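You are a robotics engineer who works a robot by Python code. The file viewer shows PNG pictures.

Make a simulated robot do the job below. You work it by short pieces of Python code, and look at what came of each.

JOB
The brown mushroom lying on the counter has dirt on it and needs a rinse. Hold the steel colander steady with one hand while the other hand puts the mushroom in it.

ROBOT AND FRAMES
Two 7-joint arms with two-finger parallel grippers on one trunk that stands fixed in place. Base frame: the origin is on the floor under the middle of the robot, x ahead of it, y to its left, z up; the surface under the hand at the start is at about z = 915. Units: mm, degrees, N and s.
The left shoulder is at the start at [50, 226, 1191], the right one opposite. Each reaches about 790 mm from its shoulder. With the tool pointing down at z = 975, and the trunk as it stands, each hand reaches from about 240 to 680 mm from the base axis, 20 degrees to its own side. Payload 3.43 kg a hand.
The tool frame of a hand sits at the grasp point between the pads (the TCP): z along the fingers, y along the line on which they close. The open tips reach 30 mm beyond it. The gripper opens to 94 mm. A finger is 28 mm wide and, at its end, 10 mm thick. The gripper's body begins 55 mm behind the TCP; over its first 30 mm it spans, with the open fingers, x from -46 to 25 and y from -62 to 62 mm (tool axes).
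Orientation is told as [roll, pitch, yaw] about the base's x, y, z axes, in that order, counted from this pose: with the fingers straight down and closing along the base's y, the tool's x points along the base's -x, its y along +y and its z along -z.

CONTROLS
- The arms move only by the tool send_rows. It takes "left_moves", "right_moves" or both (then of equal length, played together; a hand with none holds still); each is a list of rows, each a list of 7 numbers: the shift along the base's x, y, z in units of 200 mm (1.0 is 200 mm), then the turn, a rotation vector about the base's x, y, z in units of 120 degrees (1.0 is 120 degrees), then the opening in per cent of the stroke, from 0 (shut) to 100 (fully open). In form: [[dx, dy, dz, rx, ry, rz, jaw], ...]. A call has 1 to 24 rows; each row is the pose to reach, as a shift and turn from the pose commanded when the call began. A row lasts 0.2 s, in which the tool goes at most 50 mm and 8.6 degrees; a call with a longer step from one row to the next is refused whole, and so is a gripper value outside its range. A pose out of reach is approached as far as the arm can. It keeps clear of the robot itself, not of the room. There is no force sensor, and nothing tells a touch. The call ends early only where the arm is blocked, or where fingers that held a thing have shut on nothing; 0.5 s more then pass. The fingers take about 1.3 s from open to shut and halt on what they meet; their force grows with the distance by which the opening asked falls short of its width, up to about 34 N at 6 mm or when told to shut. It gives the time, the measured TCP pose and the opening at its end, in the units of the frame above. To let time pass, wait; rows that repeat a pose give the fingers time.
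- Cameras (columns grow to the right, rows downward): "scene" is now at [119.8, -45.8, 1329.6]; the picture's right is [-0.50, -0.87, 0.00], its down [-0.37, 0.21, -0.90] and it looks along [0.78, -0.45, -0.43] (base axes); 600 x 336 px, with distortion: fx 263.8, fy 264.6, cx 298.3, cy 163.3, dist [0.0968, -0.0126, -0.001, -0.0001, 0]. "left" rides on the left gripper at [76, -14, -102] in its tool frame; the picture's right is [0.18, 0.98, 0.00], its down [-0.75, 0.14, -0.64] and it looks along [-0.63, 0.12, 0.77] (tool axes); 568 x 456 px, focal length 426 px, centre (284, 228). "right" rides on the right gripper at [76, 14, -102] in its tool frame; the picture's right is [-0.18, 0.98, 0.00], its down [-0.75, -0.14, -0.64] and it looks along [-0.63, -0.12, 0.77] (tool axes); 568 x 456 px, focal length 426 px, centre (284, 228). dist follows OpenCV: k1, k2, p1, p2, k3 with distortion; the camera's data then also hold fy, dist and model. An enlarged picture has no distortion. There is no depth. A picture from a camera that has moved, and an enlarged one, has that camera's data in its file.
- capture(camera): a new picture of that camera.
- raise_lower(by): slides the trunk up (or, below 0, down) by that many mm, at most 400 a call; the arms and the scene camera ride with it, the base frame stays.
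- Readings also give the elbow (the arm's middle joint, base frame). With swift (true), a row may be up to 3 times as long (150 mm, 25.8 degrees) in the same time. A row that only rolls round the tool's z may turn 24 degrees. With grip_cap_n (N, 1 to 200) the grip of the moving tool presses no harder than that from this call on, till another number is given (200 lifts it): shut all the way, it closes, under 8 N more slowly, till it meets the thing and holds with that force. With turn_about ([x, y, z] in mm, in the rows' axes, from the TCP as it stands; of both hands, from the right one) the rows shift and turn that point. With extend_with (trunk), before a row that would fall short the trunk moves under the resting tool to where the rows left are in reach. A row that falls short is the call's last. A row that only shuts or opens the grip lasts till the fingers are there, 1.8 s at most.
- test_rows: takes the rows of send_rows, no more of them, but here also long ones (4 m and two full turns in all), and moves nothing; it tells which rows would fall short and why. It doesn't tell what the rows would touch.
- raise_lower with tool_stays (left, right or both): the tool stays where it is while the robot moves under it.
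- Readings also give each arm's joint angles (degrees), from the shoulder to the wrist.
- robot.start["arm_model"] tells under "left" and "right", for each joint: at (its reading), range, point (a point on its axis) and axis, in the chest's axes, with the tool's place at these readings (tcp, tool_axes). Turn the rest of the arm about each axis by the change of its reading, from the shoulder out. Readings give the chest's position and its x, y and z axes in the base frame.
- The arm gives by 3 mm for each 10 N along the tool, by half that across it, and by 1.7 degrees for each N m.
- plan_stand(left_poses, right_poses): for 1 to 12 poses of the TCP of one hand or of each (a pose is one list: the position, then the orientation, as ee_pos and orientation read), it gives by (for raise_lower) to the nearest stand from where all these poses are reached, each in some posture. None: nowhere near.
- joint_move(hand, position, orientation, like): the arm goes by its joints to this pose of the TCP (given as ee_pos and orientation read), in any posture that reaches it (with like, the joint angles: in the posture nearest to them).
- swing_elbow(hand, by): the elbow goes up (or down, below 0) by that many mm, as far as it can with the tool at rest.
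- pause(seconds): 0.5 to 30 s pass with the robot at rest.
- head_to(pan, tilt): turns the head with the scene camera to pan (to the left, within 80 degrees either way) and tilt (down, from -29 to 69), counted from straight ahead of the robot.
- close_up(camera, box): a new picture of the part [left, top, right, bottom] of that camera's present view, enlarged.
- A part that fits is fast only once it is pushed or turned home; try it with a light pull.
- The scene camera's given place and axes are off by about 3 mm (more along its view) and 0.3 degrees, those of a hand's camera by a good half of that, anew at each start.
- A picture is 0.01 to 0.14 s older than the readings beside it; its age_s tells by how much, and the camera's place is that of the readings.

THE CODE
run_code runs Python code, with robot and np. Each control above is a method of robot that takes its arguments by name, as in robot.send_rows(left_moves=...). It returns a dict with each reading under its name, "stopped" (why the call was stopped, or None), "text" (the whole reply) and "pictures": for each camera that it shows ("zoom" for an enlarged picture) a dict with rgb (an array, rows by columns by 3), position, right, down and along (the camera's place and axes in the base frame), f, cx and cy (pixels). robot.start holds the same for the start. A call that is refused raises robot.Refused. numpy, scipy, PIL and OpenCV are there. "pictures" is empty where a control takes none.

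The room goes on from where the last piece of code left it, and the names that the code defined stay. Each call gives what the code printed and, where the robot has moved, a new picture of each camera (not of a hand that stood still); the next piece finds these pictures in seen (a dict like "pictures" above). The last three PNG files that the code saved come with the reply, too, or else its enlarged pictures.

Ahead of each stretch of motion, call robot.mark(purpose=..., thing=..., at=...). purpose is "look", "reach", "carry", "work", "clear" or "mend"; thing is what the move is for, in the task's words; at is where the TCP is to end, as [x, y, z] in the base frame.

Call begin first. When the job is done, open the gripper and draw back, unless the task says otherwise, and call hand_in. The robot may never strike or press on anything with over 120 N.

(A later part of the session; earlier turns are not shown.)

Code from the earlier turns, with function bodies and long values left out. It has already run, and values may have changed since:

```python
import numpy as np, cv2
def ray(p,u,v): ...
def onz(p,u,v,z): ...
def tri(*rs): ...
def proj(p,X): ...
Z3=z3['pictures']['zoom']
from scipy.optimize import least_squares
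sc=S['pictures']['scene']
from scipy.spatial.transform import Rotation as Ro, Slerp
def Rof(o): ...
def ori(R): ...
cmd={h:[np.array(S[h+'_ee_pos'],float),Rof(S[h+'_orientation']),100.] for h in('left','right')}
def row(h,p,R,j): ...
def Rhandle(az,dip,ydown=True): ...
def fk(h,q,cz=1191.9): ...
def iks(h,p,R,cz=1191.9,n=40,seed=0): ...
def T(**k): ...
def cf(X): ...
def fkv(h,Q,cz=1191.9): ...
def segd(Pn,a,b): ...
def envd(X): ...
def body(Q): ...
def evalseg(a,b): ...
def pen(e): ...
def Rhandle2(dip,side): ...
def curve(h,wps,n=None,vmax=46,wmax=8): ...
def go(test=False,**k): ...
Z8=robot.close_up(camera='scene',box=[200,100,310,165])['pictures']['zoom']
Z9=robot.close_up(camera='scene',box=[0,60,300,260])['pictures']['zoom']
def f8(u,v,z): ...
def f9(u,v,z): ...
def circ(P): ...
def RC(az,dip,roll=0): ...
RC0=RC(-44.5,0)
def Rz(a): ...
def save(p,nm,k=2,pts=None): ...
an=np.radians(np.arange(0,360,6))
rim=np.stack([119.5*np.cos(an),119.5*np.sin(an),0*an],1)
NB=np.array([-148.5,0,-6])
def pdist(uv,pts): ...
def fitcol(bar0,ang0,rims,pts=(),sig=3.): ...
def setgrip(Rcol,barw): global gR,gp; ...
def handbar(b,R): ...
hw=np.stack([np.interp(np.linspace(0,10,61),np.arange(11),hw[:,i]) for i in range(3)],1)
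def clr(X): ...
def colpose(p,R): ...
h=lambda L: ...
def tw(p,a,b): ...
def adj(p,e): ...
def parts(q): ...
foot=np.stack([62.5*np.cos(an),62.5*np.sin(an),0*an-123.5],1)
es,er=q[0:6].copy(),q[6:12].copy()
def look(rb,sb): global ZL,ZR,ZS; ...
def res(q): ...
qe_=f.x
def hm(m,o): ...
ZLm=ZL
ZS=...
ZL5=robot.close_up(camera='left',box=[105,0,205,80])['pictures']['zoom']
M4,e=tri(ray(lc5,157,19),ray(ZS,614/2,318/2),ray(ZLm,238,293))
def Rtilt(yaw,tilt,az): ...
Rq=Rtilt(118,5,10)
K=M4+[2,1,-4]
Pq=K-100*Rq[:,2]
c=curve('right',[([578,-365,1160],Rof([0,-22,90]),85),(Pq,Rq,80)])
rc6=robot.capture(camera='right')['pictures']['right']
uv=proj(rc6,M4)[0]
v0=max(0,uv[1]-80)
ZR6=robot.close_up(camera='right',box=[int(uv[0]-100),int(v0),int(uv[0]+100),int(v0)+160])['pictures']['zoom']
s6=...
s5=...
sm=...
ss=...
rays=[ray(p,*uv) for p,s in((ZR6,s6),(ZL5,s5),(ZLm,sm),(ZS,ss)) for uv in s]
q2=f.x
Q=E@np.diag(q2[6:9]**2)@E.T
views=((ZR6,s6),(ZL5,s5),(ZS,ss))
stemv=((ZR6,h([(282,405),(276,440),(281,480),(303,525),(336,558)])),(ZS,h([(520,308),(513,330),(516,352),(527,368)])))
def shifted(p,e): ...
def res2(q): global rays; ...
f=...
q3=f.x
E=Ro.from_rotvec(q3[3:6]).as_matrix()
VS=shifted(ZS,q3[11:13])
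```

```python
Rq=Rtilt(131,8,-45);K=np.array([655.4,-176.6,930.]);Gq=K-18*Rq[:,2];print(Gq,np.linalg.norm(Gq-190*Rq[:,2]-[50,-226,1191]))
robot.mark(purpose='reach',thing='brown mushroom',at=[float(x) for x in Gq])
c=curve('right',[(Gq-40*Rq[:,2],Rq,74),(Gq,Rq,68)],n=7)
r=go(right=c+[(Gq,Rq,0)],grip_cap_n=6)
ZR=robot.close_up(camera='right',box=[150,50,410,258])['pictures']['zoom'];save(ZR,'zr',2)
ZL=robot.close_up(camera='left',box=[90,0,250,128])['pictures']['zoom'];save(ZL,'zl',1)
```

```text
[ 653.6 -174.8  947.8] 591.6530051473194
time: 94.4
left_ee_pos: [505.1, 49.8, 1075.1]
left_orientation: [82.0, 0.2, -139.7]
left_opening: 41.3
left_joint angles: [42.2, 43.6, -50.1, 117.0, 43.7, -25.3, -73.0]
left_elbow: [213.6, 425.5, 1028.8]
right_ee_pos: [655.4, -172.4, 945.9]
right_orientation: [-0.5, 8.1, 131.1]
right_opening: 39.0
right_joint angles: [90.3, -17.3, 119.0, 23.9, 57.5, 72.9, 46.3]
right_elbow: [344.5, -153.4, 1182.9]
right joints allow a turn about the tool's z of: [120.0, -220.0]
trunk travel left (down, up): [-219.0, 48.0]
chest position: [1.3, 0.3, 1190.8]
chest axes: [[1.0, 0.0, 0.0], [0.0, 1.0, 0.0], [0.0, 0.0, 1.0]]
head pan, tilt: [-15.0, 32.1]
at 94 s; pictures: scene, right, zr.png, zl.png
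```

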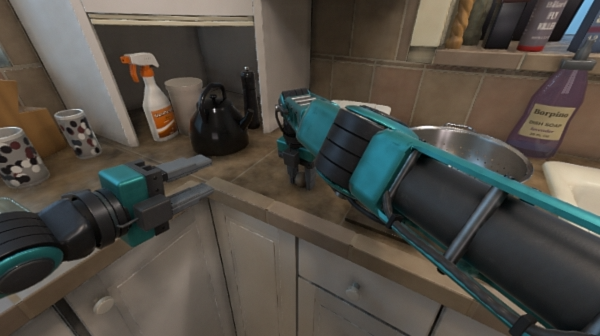

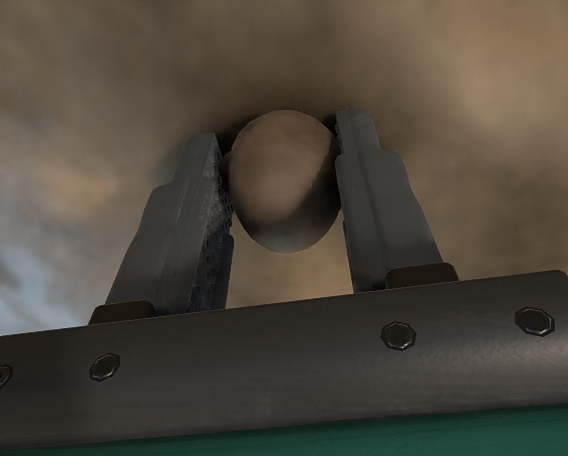

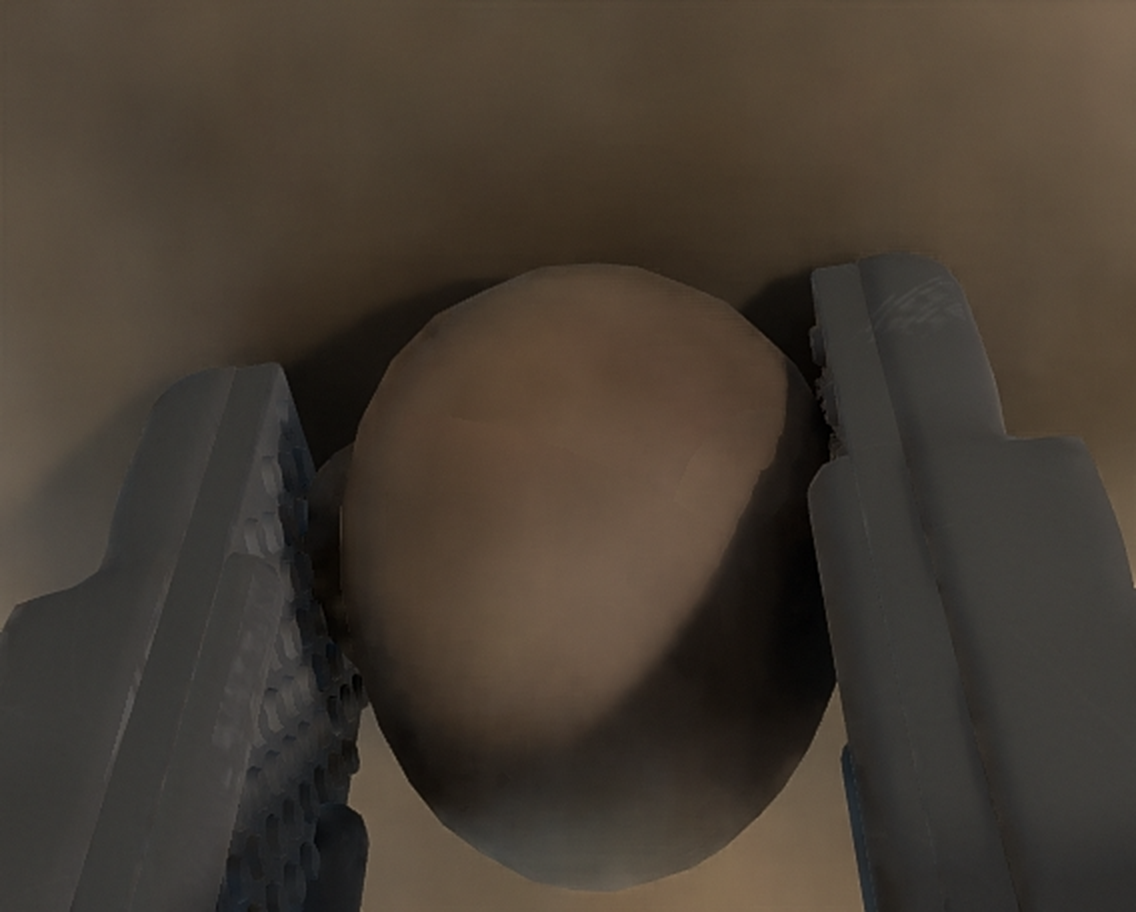

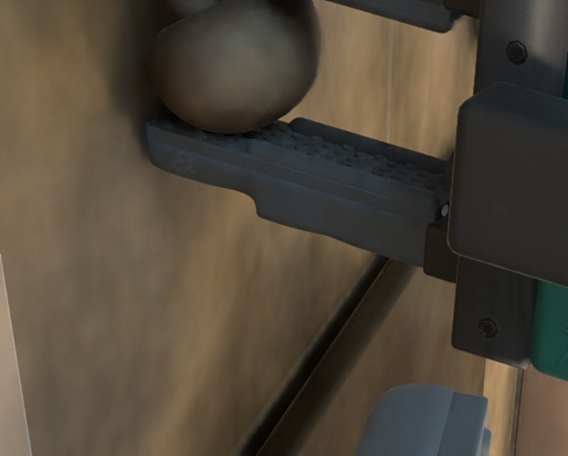

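```python
cmd['right'][0]=cmd['right'][0]+[1.6,1,-.5]
HOV=np.array([508,-442,1128.]);Rp=Rof([0,0,115])
robot.mark(purpose='carry',thing='brown mushroom',at=[float(x) for x in HOV])
ZRa=ZR
r=go(right=curve('right',[([648,-185,985],Rq,0)],n=5))
ZR=robot.close_up(camera='right',box=[150,50,410,258])['pictures']['zoom'];save(ZR,'zr',2)
cr=curve('right',[([612,-235,1070],Rtilt(126,5,-45),0),([558,-325,1120],Rof([0,0,120]),0),(HOV,Rp,0)],vmax=34)
print([int(envd(p-190*R[:,2])[0]) for p,R,_ in cr],[int(envd(p+R@[76,14,-102])[2]) for p,R,_ in cr],[int(envd(p+R@[0,0,32])[2]) for p,R,_ in cr])
```

```text
time: 95.8
left_ee_pos: [505.1, 49.8, 1075.1]
left_orientation: [82.0, 0.2, -139.7]
left_opening: 41.3
left_joint angles: [42.2, 43.6, -50.1, 117.0, 43.7, -25.3, -73.0]
left_elbow: [213.6, 425.5, 1028.8]
right_ee_pos: [646.8, -186.2, 984.1]
right_orientation: [-0.5, 8.0, 131.1]
right_opening: 39.0
right_joint angles: [96.8, -21.1, 119.7, 35.5, 59.0, 73.4, 39.5]
right_elbow: [338.1, -133.9, 1218.5]
right joints allow a turn about the tool's z of: [130.0, -210.0]
trunk travel left (down, up): [-219.0, 48.0]
chest position: [1.3, 0.3, 1190.8]
chest axes: [[1.0, 0.0, 0.0], [0.0, 1.0, 0.0], [0.0, 0.0, 1.0]]
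head pan, tilt: [-15.0, 32.1]
[216, 196, 177, 160, 145, 134, 132, 141, 156, 176, 193, 201] [114, 115, 122, 133, 146, 159, 167, 173, 176, 177, 177, 177] [130, 114, 95, 71, 45, 27, 32, 39, 42, 43, 43, 43]
at 96 s; pictures: scene, right, zr.png
```

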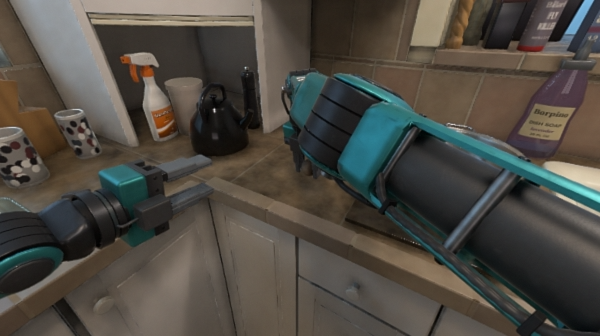

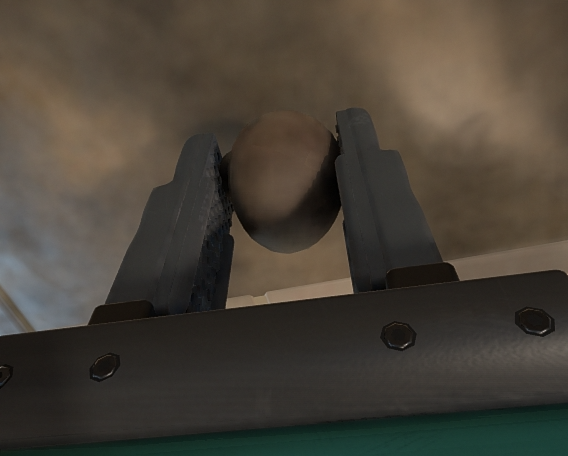

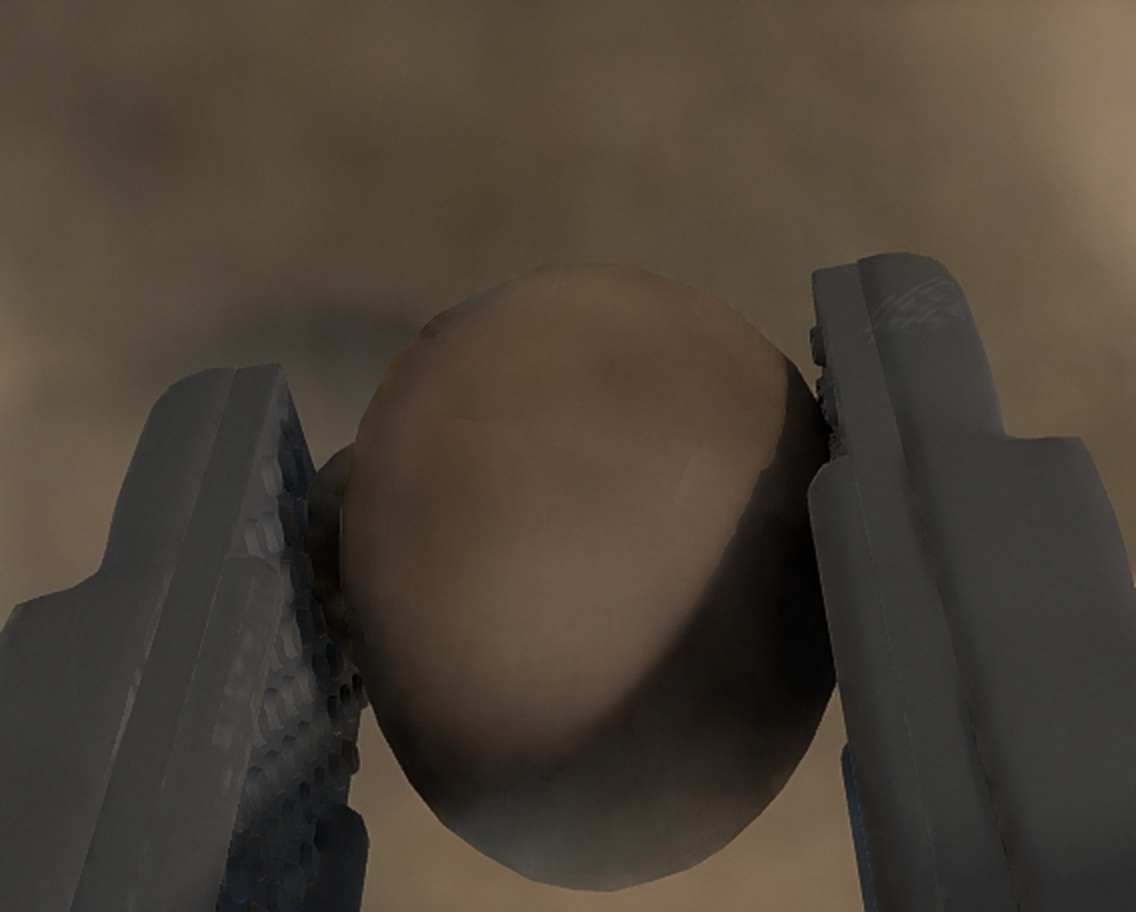

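```python
Rh=Rhandle2(0,24)@Rz(180);BAR=np.array([403,-336.5,1052.5]);H=BAR-13*Rh[:,2];PH=H-50*Rh[:,2]
cl=curve('left',[(np.array([405,-150,1058.]),Rhandle(-62,2,False),45),(PH,Rh,45)],vmax=42)
print(len(cr),len(cl))
hl_=tuple(cmd['left'])
go(test=True,right=cr[1::2]+[cr[-1]]*(len(cl)+1)+[([508,-442,985],Rp,0)],left=[hl_]*len(cr[1::2])+cl+[(H,Rh,45)]*2)
robot.mark(purpose='carry',thing='brown mushroom',at=[float(x) for x in HOV])
r=go(right=cr)
if r and r['stopped'] is None and r['right_opening']>33:
    robot.mark(purpose='reach',thing='steel colander',at=[float(x) for x in H])
    r=go(left=cl)
    ZL=robot.close_up(camera='left',box=[190,0,370,144])['pictures']['zoom']
    save(ZL,'zl',2,BAR+(hw*[-1,1,1]-NB)[::3]@RC0.T)
```

```text
12 11
TEST: every row is in reach
time: 98.6
left_ee_pos: [505.0, 49.7, 1075.1]
left_orientation: [82.0, 0.2, -139.7]
left_opening: 41.3
left_joint angles: [42.2, 43.6, -50.1, 117.0, 43.7, -25.3, -73.1]
left_elbow: [213.6, 425.5, 1028.8]
right_ee_pos: [506.4, -444.5, 1128.8]
right_orientation: [0.1, -0.2, 115.3]
right_opening: 39.0
right_joint angles: [120.4, -4.4, 115.6, 66.3, 53.0, 84.1, 12.0]
right_elbow: [319.8, -221.3, 1337.6]
right joints allow a turn about the tool's z of: [160.0, -200.0]
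trunk travel left (down, up): [-219.0, 48.0]
chest position: [1.2, 0.1, 1191.1]
chest axes: [[1.0, 0.0, 0.0001], [0.0, 1.0, 0.0002], [-0.0001, -0.0002, 1.0]]
head pan, tilt: [-15.0, 32.1]
time: 101.2
left_ee_pos: [379.2, -278.8, 1053.4]
left_orientation: [89.9, -0.1, -158.0]
left_opening: 41.3
left_joint angles: [34.4, -8.9, -64.5, 93.3, 14.1, -24.8, -75.6]
left_elbow: [225.6, 160.4, 951.3]
right_ee_pos: [506.6, -444.2, 1128.7]
right_orientation: [0.2, -0.1, 115.3]
right_opening: 39.0
right_joint angles: [120.4, -4.5, 115.5, 66.3, 53.0, 84.1, 12.1]
right_elbow: [317.4, -219.4, 1338.4]
left joints allow a turn about the tool's z of: [240.0, -20.0]
trunk travel left (down, up): [-219.0, 48.0]
chest position: [1.4, 0.4, 1190.7]
chest axes: [[1.0, 0.0, -0.0001], [0.0, 1.0, -0.0001], [0.0001, 0.0001, 1.0]]
head pan, tilt: [-15.0, 32.1]
at 101 s; pictures: scene, right, left, zl.png
```

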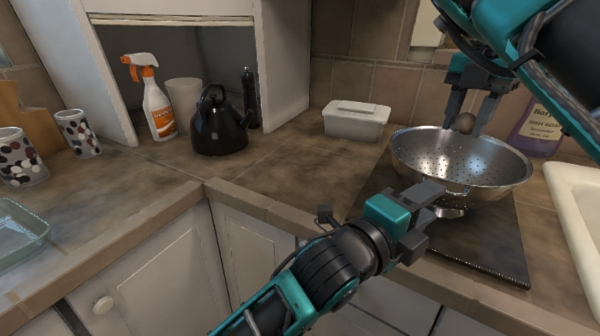

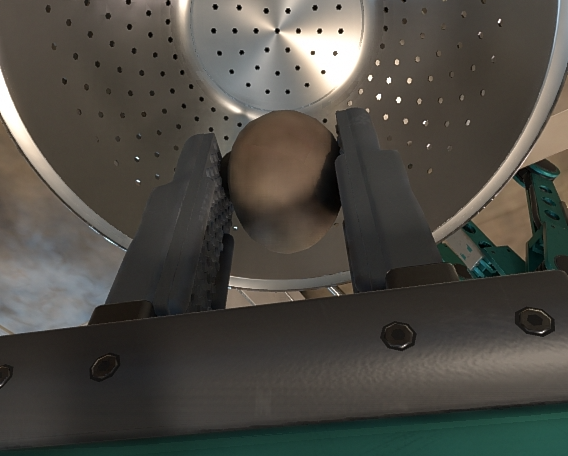

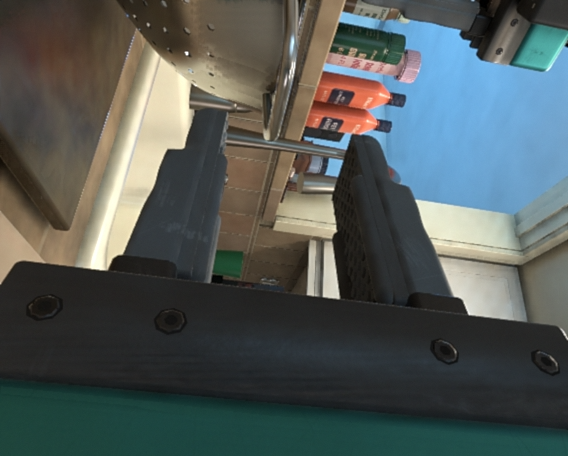

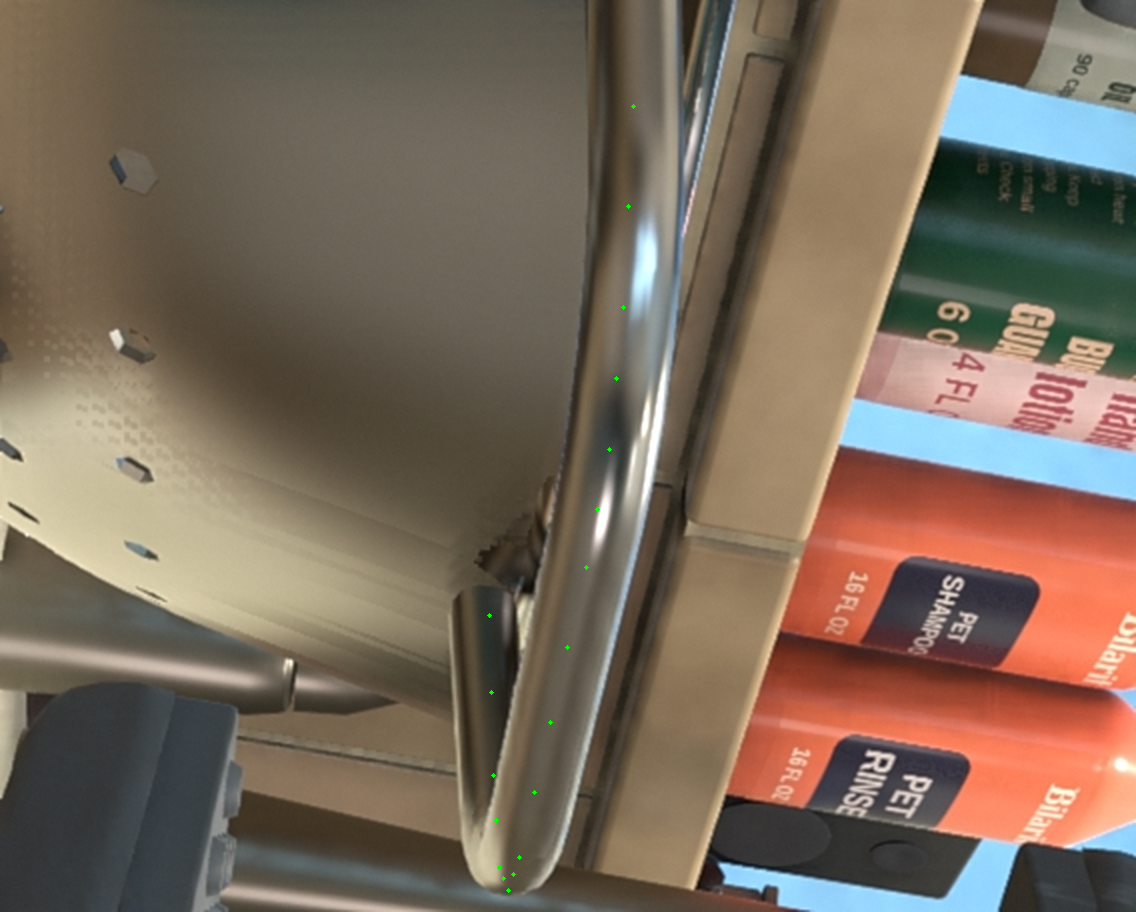

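```python
rc7=seen['right']
H2=H+(PH-np.array(r['left_ee_pos']))*[0,0,.8]
r=go(left=curve('left',[(H2,Rh,30)],n=4)+[(H2,Rh,0)],grip_cap_n=20)
ZL=robot.close_up(camera='left',box=[150,40,410,248])['pictures']['zoom'];save(ZL,'zl',1)
ZS3=adj(robot.close_up(camera='scene',box=[380,115,560,235])['pictures']['zoom'],es);save(ZS3,'zs2',2,np.array([510.3,-437.5,1056.3])+np.r_[rim,foot])
print('rim',circ([onz(rc7,u_,v_,1057) for u_,v_ in((0,110),(30,165),(70,210),(128,251),(235,286),(290,289),(345,282),(440,243),(500,193),(545,128),(567,75))]))
for z in (945,950,955,960): print(z,onz(rc7,277,31,z),onz(adj(Z3,er),254,182,z))
print('bottom disc radius',[(z,circ([onz(Z3,a,b,z) for a,b in((175,185),(195,132),(258,107),(315,130),(333,175),(305,230),(245,247),(195,228))])[2].round(1),circ([onz(rc7,a,b,z) for a,b in((190,10),(197,55),(222,90),(250,107),(320,103),(350,68),(363,20))])[2].round(1)) for z in(940,950,960)])
```

```text
time: 103.7
left_ee_pos: [397.4, -324.1, 1051.5]
left_orientation: [89.8, 0.0, -158.1]
left_opening: 5.8
left_joint angles: [38.6, -16.9, -65.0, 79.5, 14.2, -19.8, -75.3]
left_elbow: [232.3, 119.5, 972.7]
right_ee_pos: [506.5, -444.3, 1128.7]
right_orientation: [0.2, -0.1, 115.3]
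right_opening: 39.0
right_joint angles: [120.4, -4.4, 115.5, 66.2, 53.0, 84.1, 12.1]
right_elbow: [317.4, -219.4, 1338.4]
left joints allow a turn about the tool's z of: [230.0, -40.0]
trunk travel left (down, up): [-219.0, 48.0]
chest position: [1.3, 0.3, 1190.8]
chest axes: [[1.0, 0.0, 0.0], [0.0, 1.0, 0.0], [0.0, 0.0, 1.0]]
head pan, tilt: [-15.0, 32.1]
rim [ 511.6 -445.1  120.7]
945 [ 511.5 -442.2  945. ] [ 514.8 -437.1  945. ]
950 [ 511.8 -443.5  950. ] [ 512.  -437.3  950. ]
955 [ 512.1 -444.8  955. ] [ 509.1 -437.5  955. ]
960 [ 512.4 -446.2  960. ] [ 506.2 -437.7  960. ]
bottom disc radius [(940, np.float64(54.1), np.float64(55.2)), (950, np.float64(53.0), np.float64(53.3)), (960, np.float64(51.9), np.float64(51.4))]
at 104 s; pictures: scene, left, zl.png, zs2.png
```

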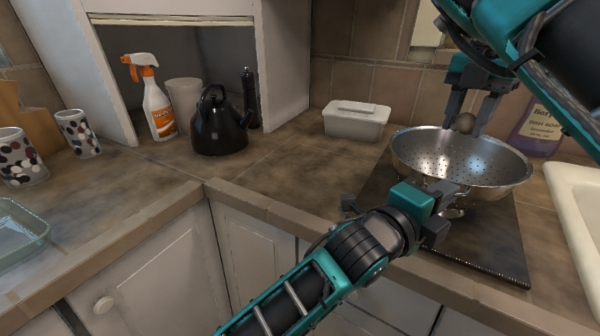

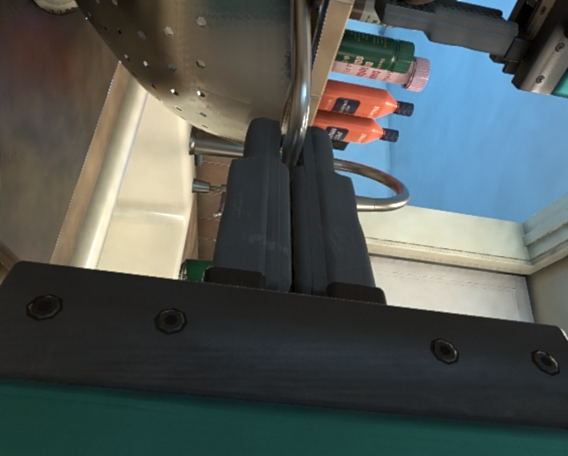

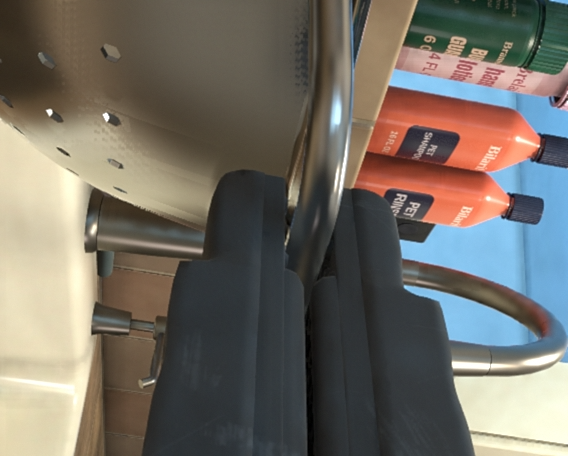

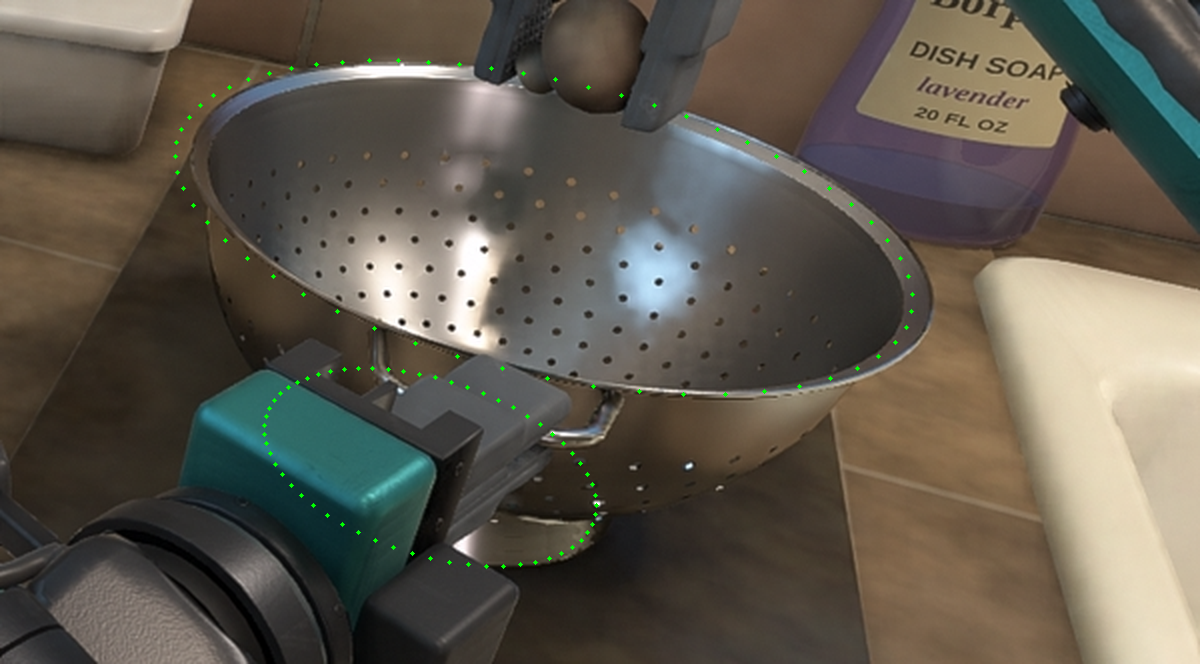

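```python
PL=np.array([511,-441,988.])
robot.mark(purpose='carry',thing='brown mushroom',at=[float(x) for x in PL])
r=go(right=curve('right',[(PL,Rp,0)],n=8))
ZR=robot.close_up(camera='right',box=[150,50,410,258])['pictures']['zoom'];save(ZR,'zr',2)
ZS3=adj(robot.close_up(camera='scene',box=[380,115,560,235])['pictures']['zoom'],es);save(ZS3,'zs2',2,np.array([510.3,-437.5,1056.3])+np.r_[rim,foot])
```

```text
time: 105.8
left_ee_pos: [397.4, -324.1, 1051.5]
left_orientation: [89.8, 0.0, -158.0]
left_opening: 5.8
left_joint angles: [38.6, -16.9, -65.0, 79.5, 14.2, -19.9, -75.3]
left_elbow: [232.3, 119.5, 972.7]
right_ee_pos: [508.9, -440.6, 987.3]
right_orientation: [0.2, -0.1, 115.3]
right_opening: 39.0
right_joint angles: [107.7, -4.4, 121.6, 71.4, 61.7, 69.3, 8.3]
right_elbow: [344.1, -220.1, 1273.7]
right joints allow a turn about the tool's z of: [160.0, -190.0]
trunk travel left (down, up): [-219.0, 48.0]
chest position: [1.2, 0.4, 1190.7]
chest axes: [[1.0, 0.0, 0.0001], [0.0, 1.0, -0.0001], [-0.0001, 0.0001, 1.0]]
head pan, tilt: [-15.0, 32.1]
at 106 s; pictures: scene, right, zr.png, zs2.png
```

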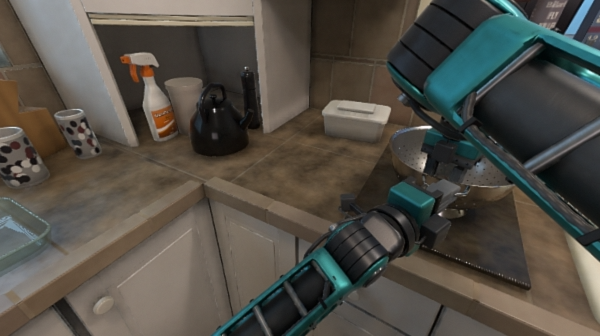

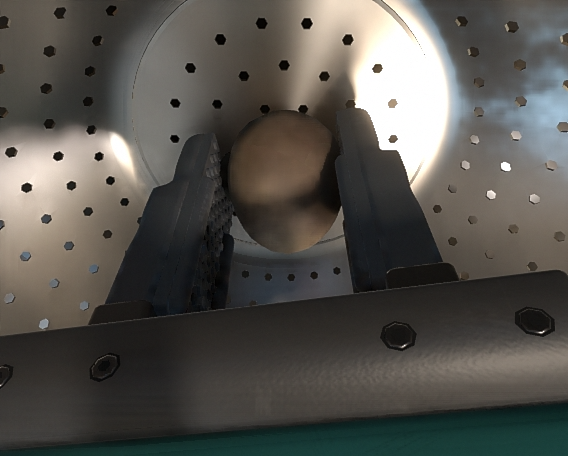

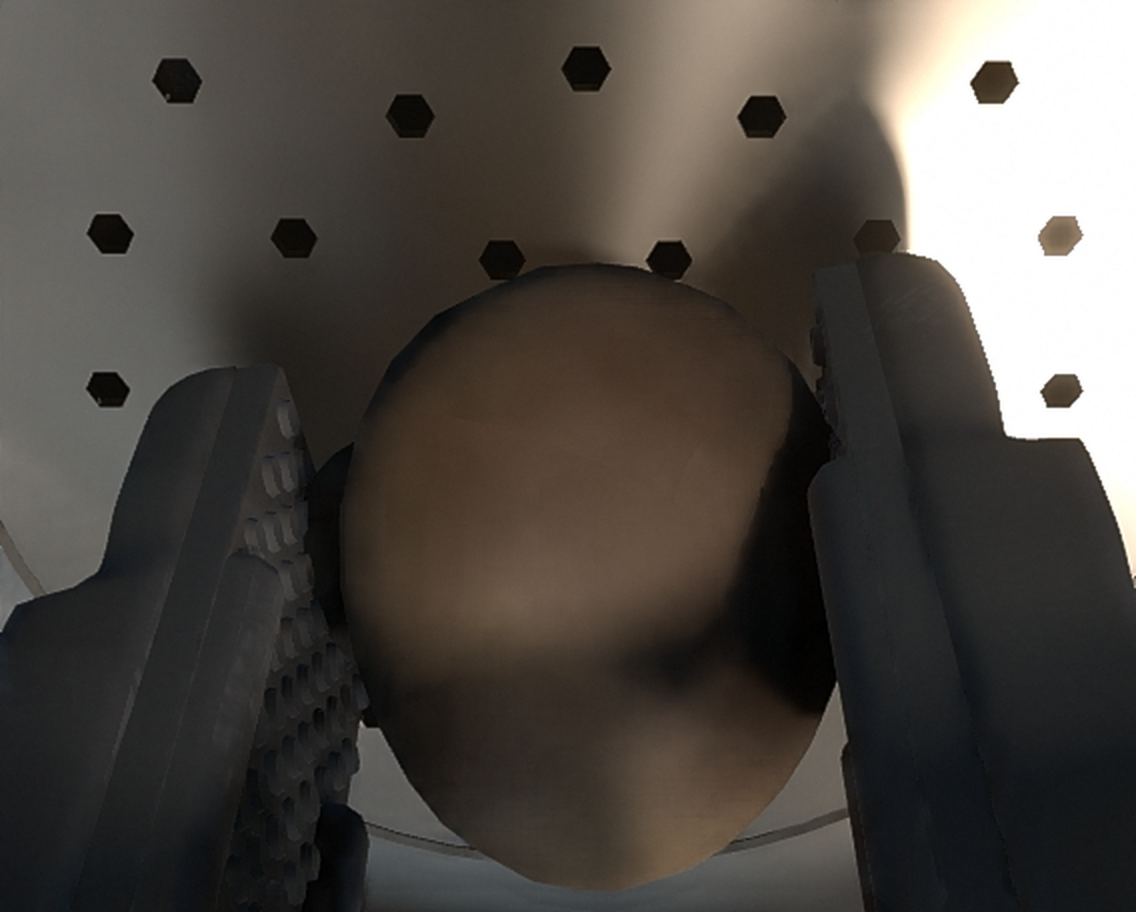

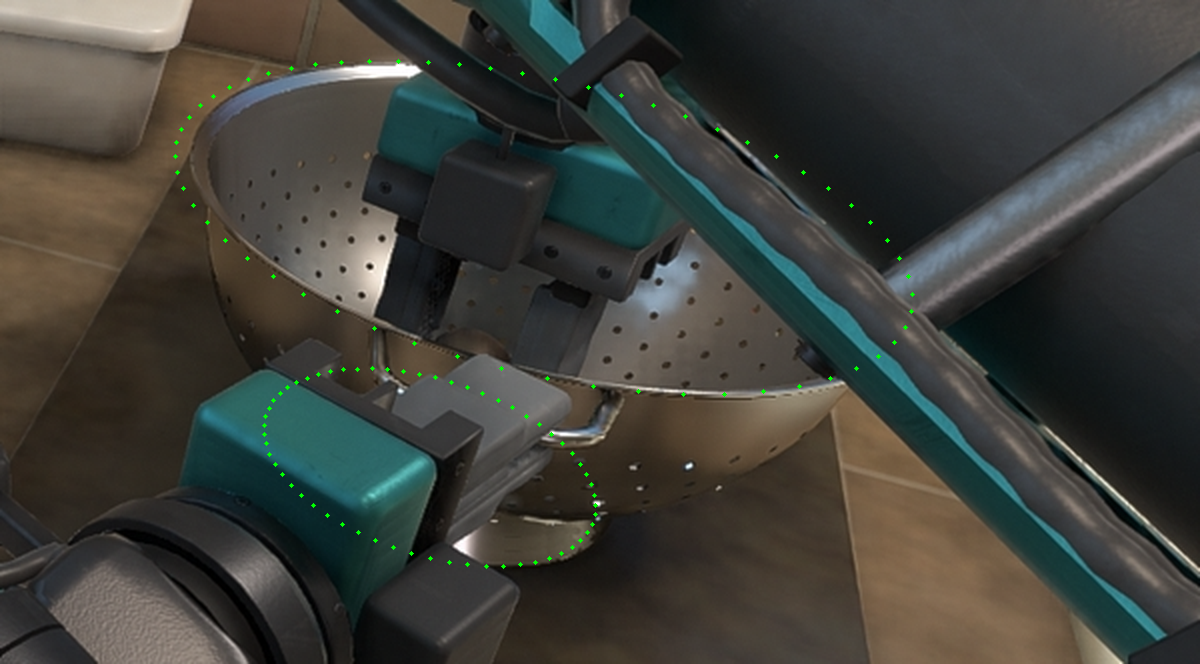

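```python
rc8=seen['right']
zs=np.arange(935,965,.25)
d=[np.linalg.norm(onz(rc7,214,31,z)-onz(rc7,340,31,z))-np.linalg.norm(onz(rc8,174.5,139,z)-onz(rc8,393,139.5,z)) for z in zs]
zf=zs[np.argmin(np.abs(d))];A,B=tri(ray(rc7,214,31),ray(rc8,174.5,139)),tri(ray(rc7,340,31),ray(rc8,393,139.5));print(zf,A,B)
zfl=np.median([zf,A[0][2],B[0][2]]);dz=float(np.clip(987.3-31.5-zfl-.5,0,5));print(dz)
p=PL-[0,0,dz]
if dz>.5: r=go(right=[(p,Rp,0)])
UP=np.array([490,-470,1175.])
robot.mark(purpose='clear',thing='brown mushroom',at=[float(x) for x in UP])
sv=cmd['right'];cmd['right']=[sv[0],Rp,62]
c=curve('right',[(sv[0]+[0,0,95],Rp,66),(UP,Rp,80)],vmax=38);cmd['right']=sv
print([np.round(x[0]) for x in c])
r=go(right=[(sv[0],Rp,50),(sv[0],Rp,62)]+c)
ZS3=adj(robot.close_up(camera='scene',box=[380,115,560,235])['pictures']['zoom'],es);save(ZS3,'zs2',2,np.array([510.3,-437.5,1056.3])+np.r_[rim,foot])
```

```text
957.25 (array([ 550.4, -435.3,  954.5]), [np.float64(1.055336469936986), np.float64(1.0553364699370322)]) (array([ 474.3, -453.3,  950.9]), [np.float64(0.30802548366271637), np.float64(0.30802548366281224)])
0.8322605646551438
time: 106.1
left_ee_pos: [397.4, -324.1, 1051.5]
left_orientation: [89.8, 0.0, -158.0]
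left_opening: 5.8
left_joint angles: [38.6, -16.9, -65.0, 79.5, 14.2, -19.9, -75.3]
left_elbow: [232.3, 119.5, 972.7]
right_ee_pos: [509.5, -442.9, 988.2]
right_orientation: [0.2, -0.1, 115.3]
right_opening: 39.0
right_joint angles: [107.6, -4.3, 121.5, 71.1, 61.7, 69.3, 8.4]
right_elbow: [342.9, -216.2, 1272.5]
right joints allow a turn about the tool's z of: [160.0, -190.0]
trunk travel left (down, up): [-219.0, 48.0]
chest position: [1.3, 0.3, 1190.7]
chest axes: [[1.0, 0.0, 0.0001], [0.0, 1.0, 0.0], [-0.0001, 0.0, 1.0]]
head pan, tilt: [-15.0, 32.1]
[array([ 512., -440., 1003.]), array([ 513., -438., 1036.]), array([ 512., -440., 1072.]), array([ 507., -446., 1107.]), array([ 500., -457., 1140.]), array([ 493., -465., 1163.]), array([ 490., -470., 1175.])]
time: 108.8
left_ee_pos: [397.4, -324.1, 1051.5]
left_orientation: [89.8, 0.0, -158.1]
left_opening: 5.8
left_joint angles: [38.7, -16.9, -65.0, 79.5, 14.2, -19.8, -75.3]
left_elbow: [234.9, 120.0, 972.6]
right_ee_pos: [488.7, -471.4, 1178.3]
right_orientation: [0.2, 0.2, 115.1]
right_opening: 73.5
right_joint angles: [123.8, -1.0, 111.2, 62.1, 51.0, 90.0, 10.2]
right_elbow: [308.7, -235.9, 1355.0]
right joints allow a turn about the tool's z of: [170.0, -200.0]
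trunk travel left (down, up): [-219.0, 48.0]
chest position: [1.3, 0.4, 1190.8]
chest axes: [[1.0, 0.0, 0.0], [0.0, 1.0, -0.0001], [0.0, 0.0001, 1.0]]
head pan, tilt: [-15.0, 32.1]
at 109 s; pictures: scene, right, zs2.png
```

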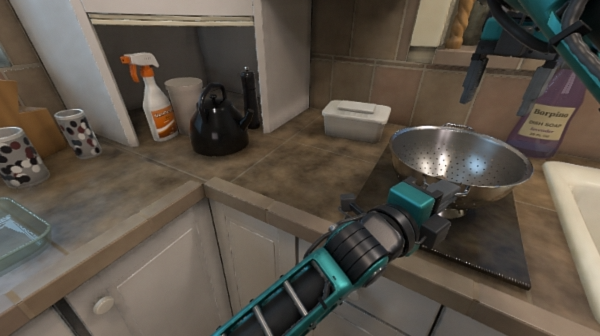

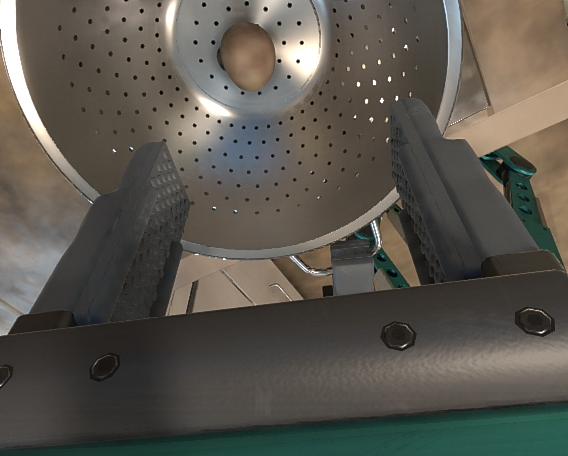

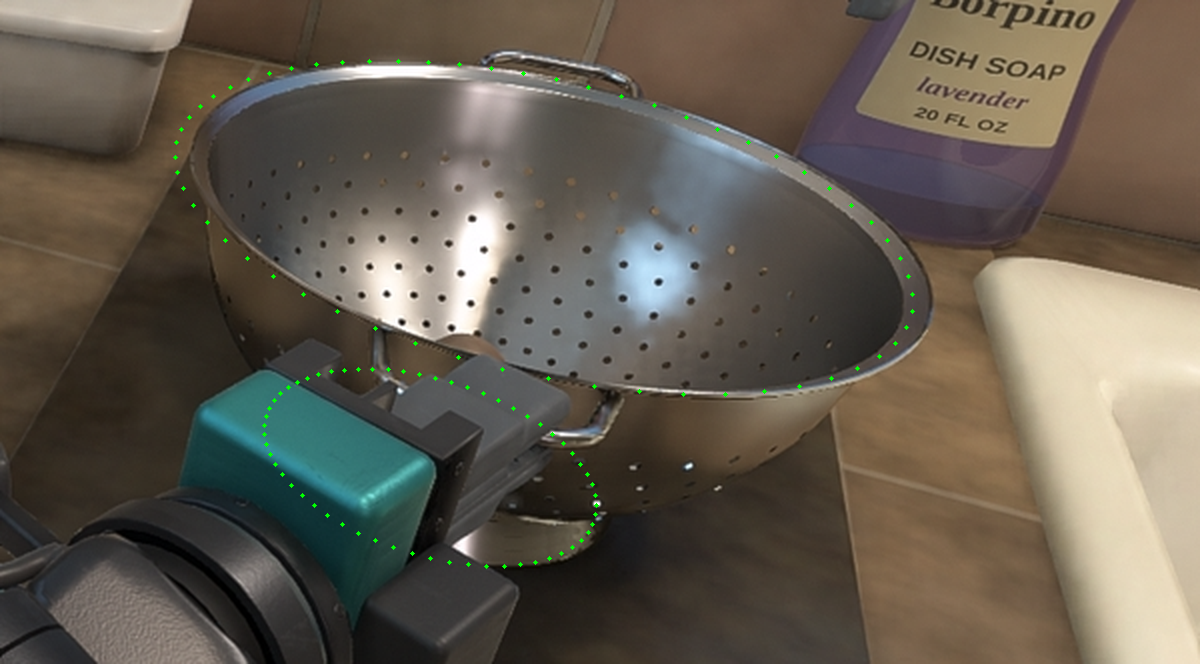

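```python
p,R,_=cmd['left'];END=p-150*R[:,2]+[25,15,10]
robot.mark(purpose='clear',thing='steel colander',at=[float(x) for x in END])
sv=cmd['left'];cmd['left']=[p,R,35]
c=curve('left',[(p-45*R[:,2],R,55),(END,R,90)],vmax=35);cmd['left']=sv
r=go(left=[(p,R,35)]+c)
ZS3=adj(robot.close_up(camera='scene',box=[380,115,560,235])['pictures']['zoom'],es);save(ZS3,'zs2',2,np.array([510.3,-437.5,1056.3])+np.r_[rim,foot])
a8,a9=adj(Z8,es),adj(Z9,es)
old=[onz(a8,u_/2,v_/2,916) for u_,v_ in((270,452),(330,461),(390,446),(800,395),(860,410),(940,398))]+[onz(a9,u_/2,v_/2,916) for u_,v_ in((645,326),(670,328),(695,320))]+[onz(a9,u_/2,v_/2,961) for u_,v_ in((620,343),(697,450),(660,390),(600,495))]+[onz(adj(sc,es),u_/2,v_/2,916) for u_,v_ in((205,415),(270,417),(330,393),(88,402),(155,378),(512,338),(612,342))]
Zt=adj(robot.close_up(camera='scene',box=[0,50,400,275])['pictures']['zoom'],es);save(Zt,'zt',2,old)
save(robot.capture(camera='right')['pictures']['right'],'zr',1)
```

```text
time: 111.3
left_ee_pos: [366.1, -168.4, 1059.6]
left_orientation: [90.1, 0.3, -157.9]
left_opening: 84.2
left_joint angles: [32.4, 11.2, -62.3, 115.6, 19.5, -28.0, -73.7]
left_elbow: [219.3, 266.2, 945.8]
right_ee_pos: [488.9, -471.6, 1177.8]
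right_orientation: [0.2, 0.2, 115.1]
right_opening: 73.5
right_joint angles: [123.8, -1.0, 111.2, 62.1, 51.0, 90.0, 10.2]
right_elbow: [308.7, -235.9, 1355.0]
left joints allow a turn about the tool's z of: [250.0, -70.0]
trunk travel left (down, up): [-219.0, 48.0]
chest position: [1.4, 0.3, 1190.8]
chest axes: [[1.0, 0.0, -0.0002], [0.0, 1.0, 0.0001], [0.0002, -0.0001, 1.0]]
head pan, tilt: [-15.0, 32.1]
at 111 s; pictures: scene, left, zs2.png, zt.png, zr.png
```

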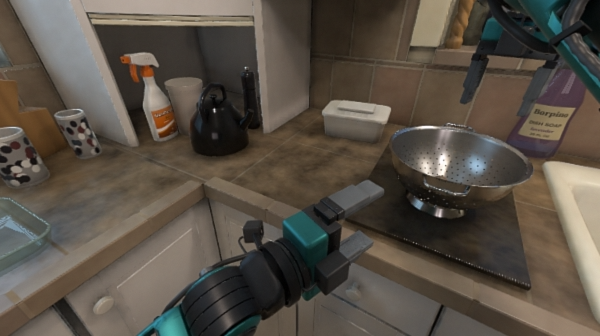

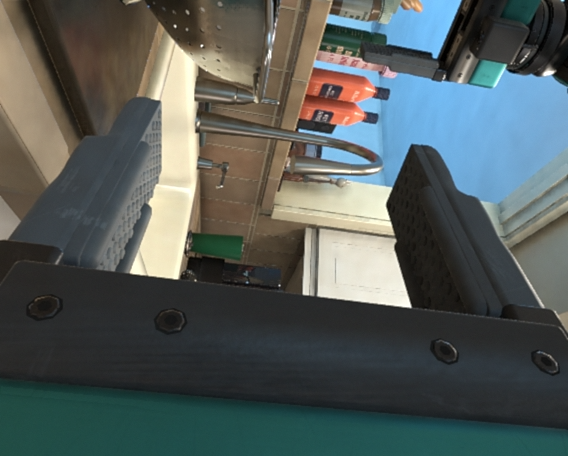

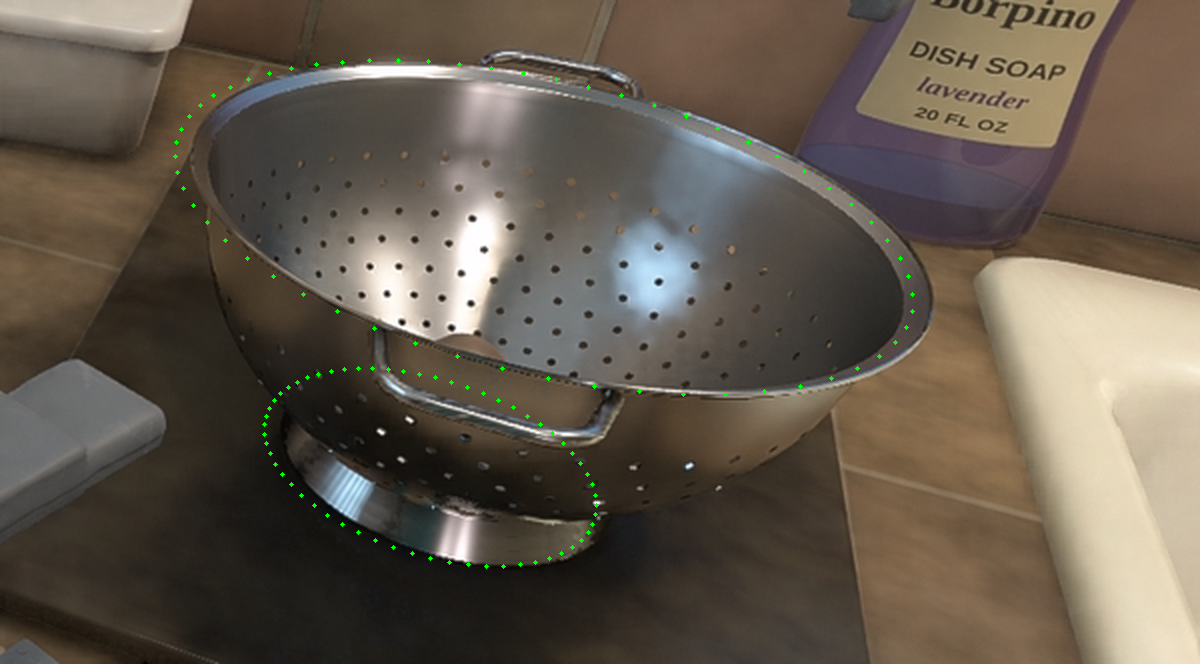

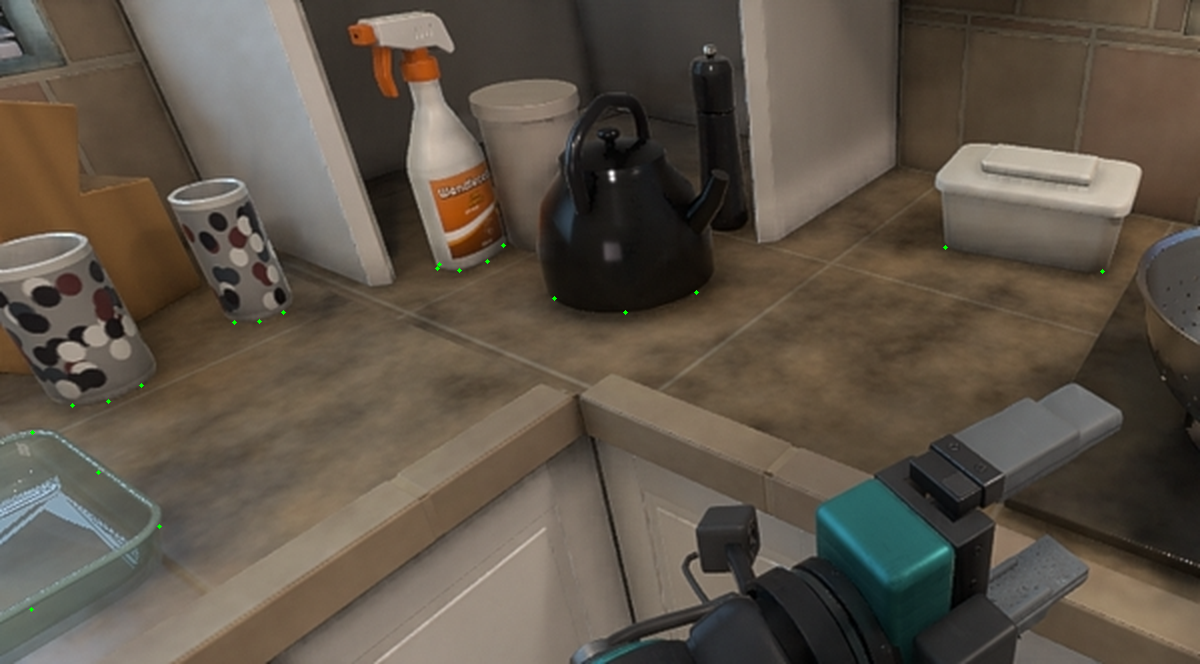

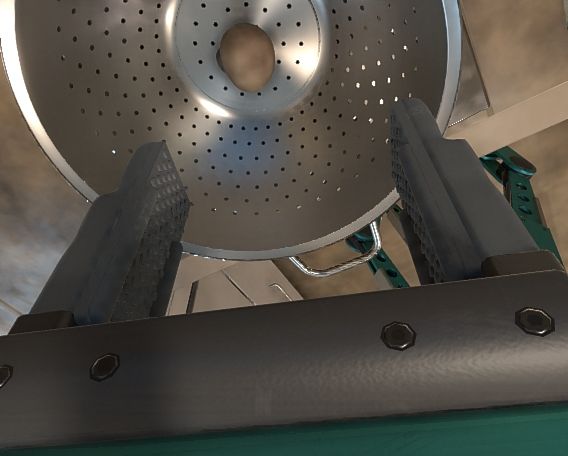

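Request:
hand_in()

```text
Handed in.
```

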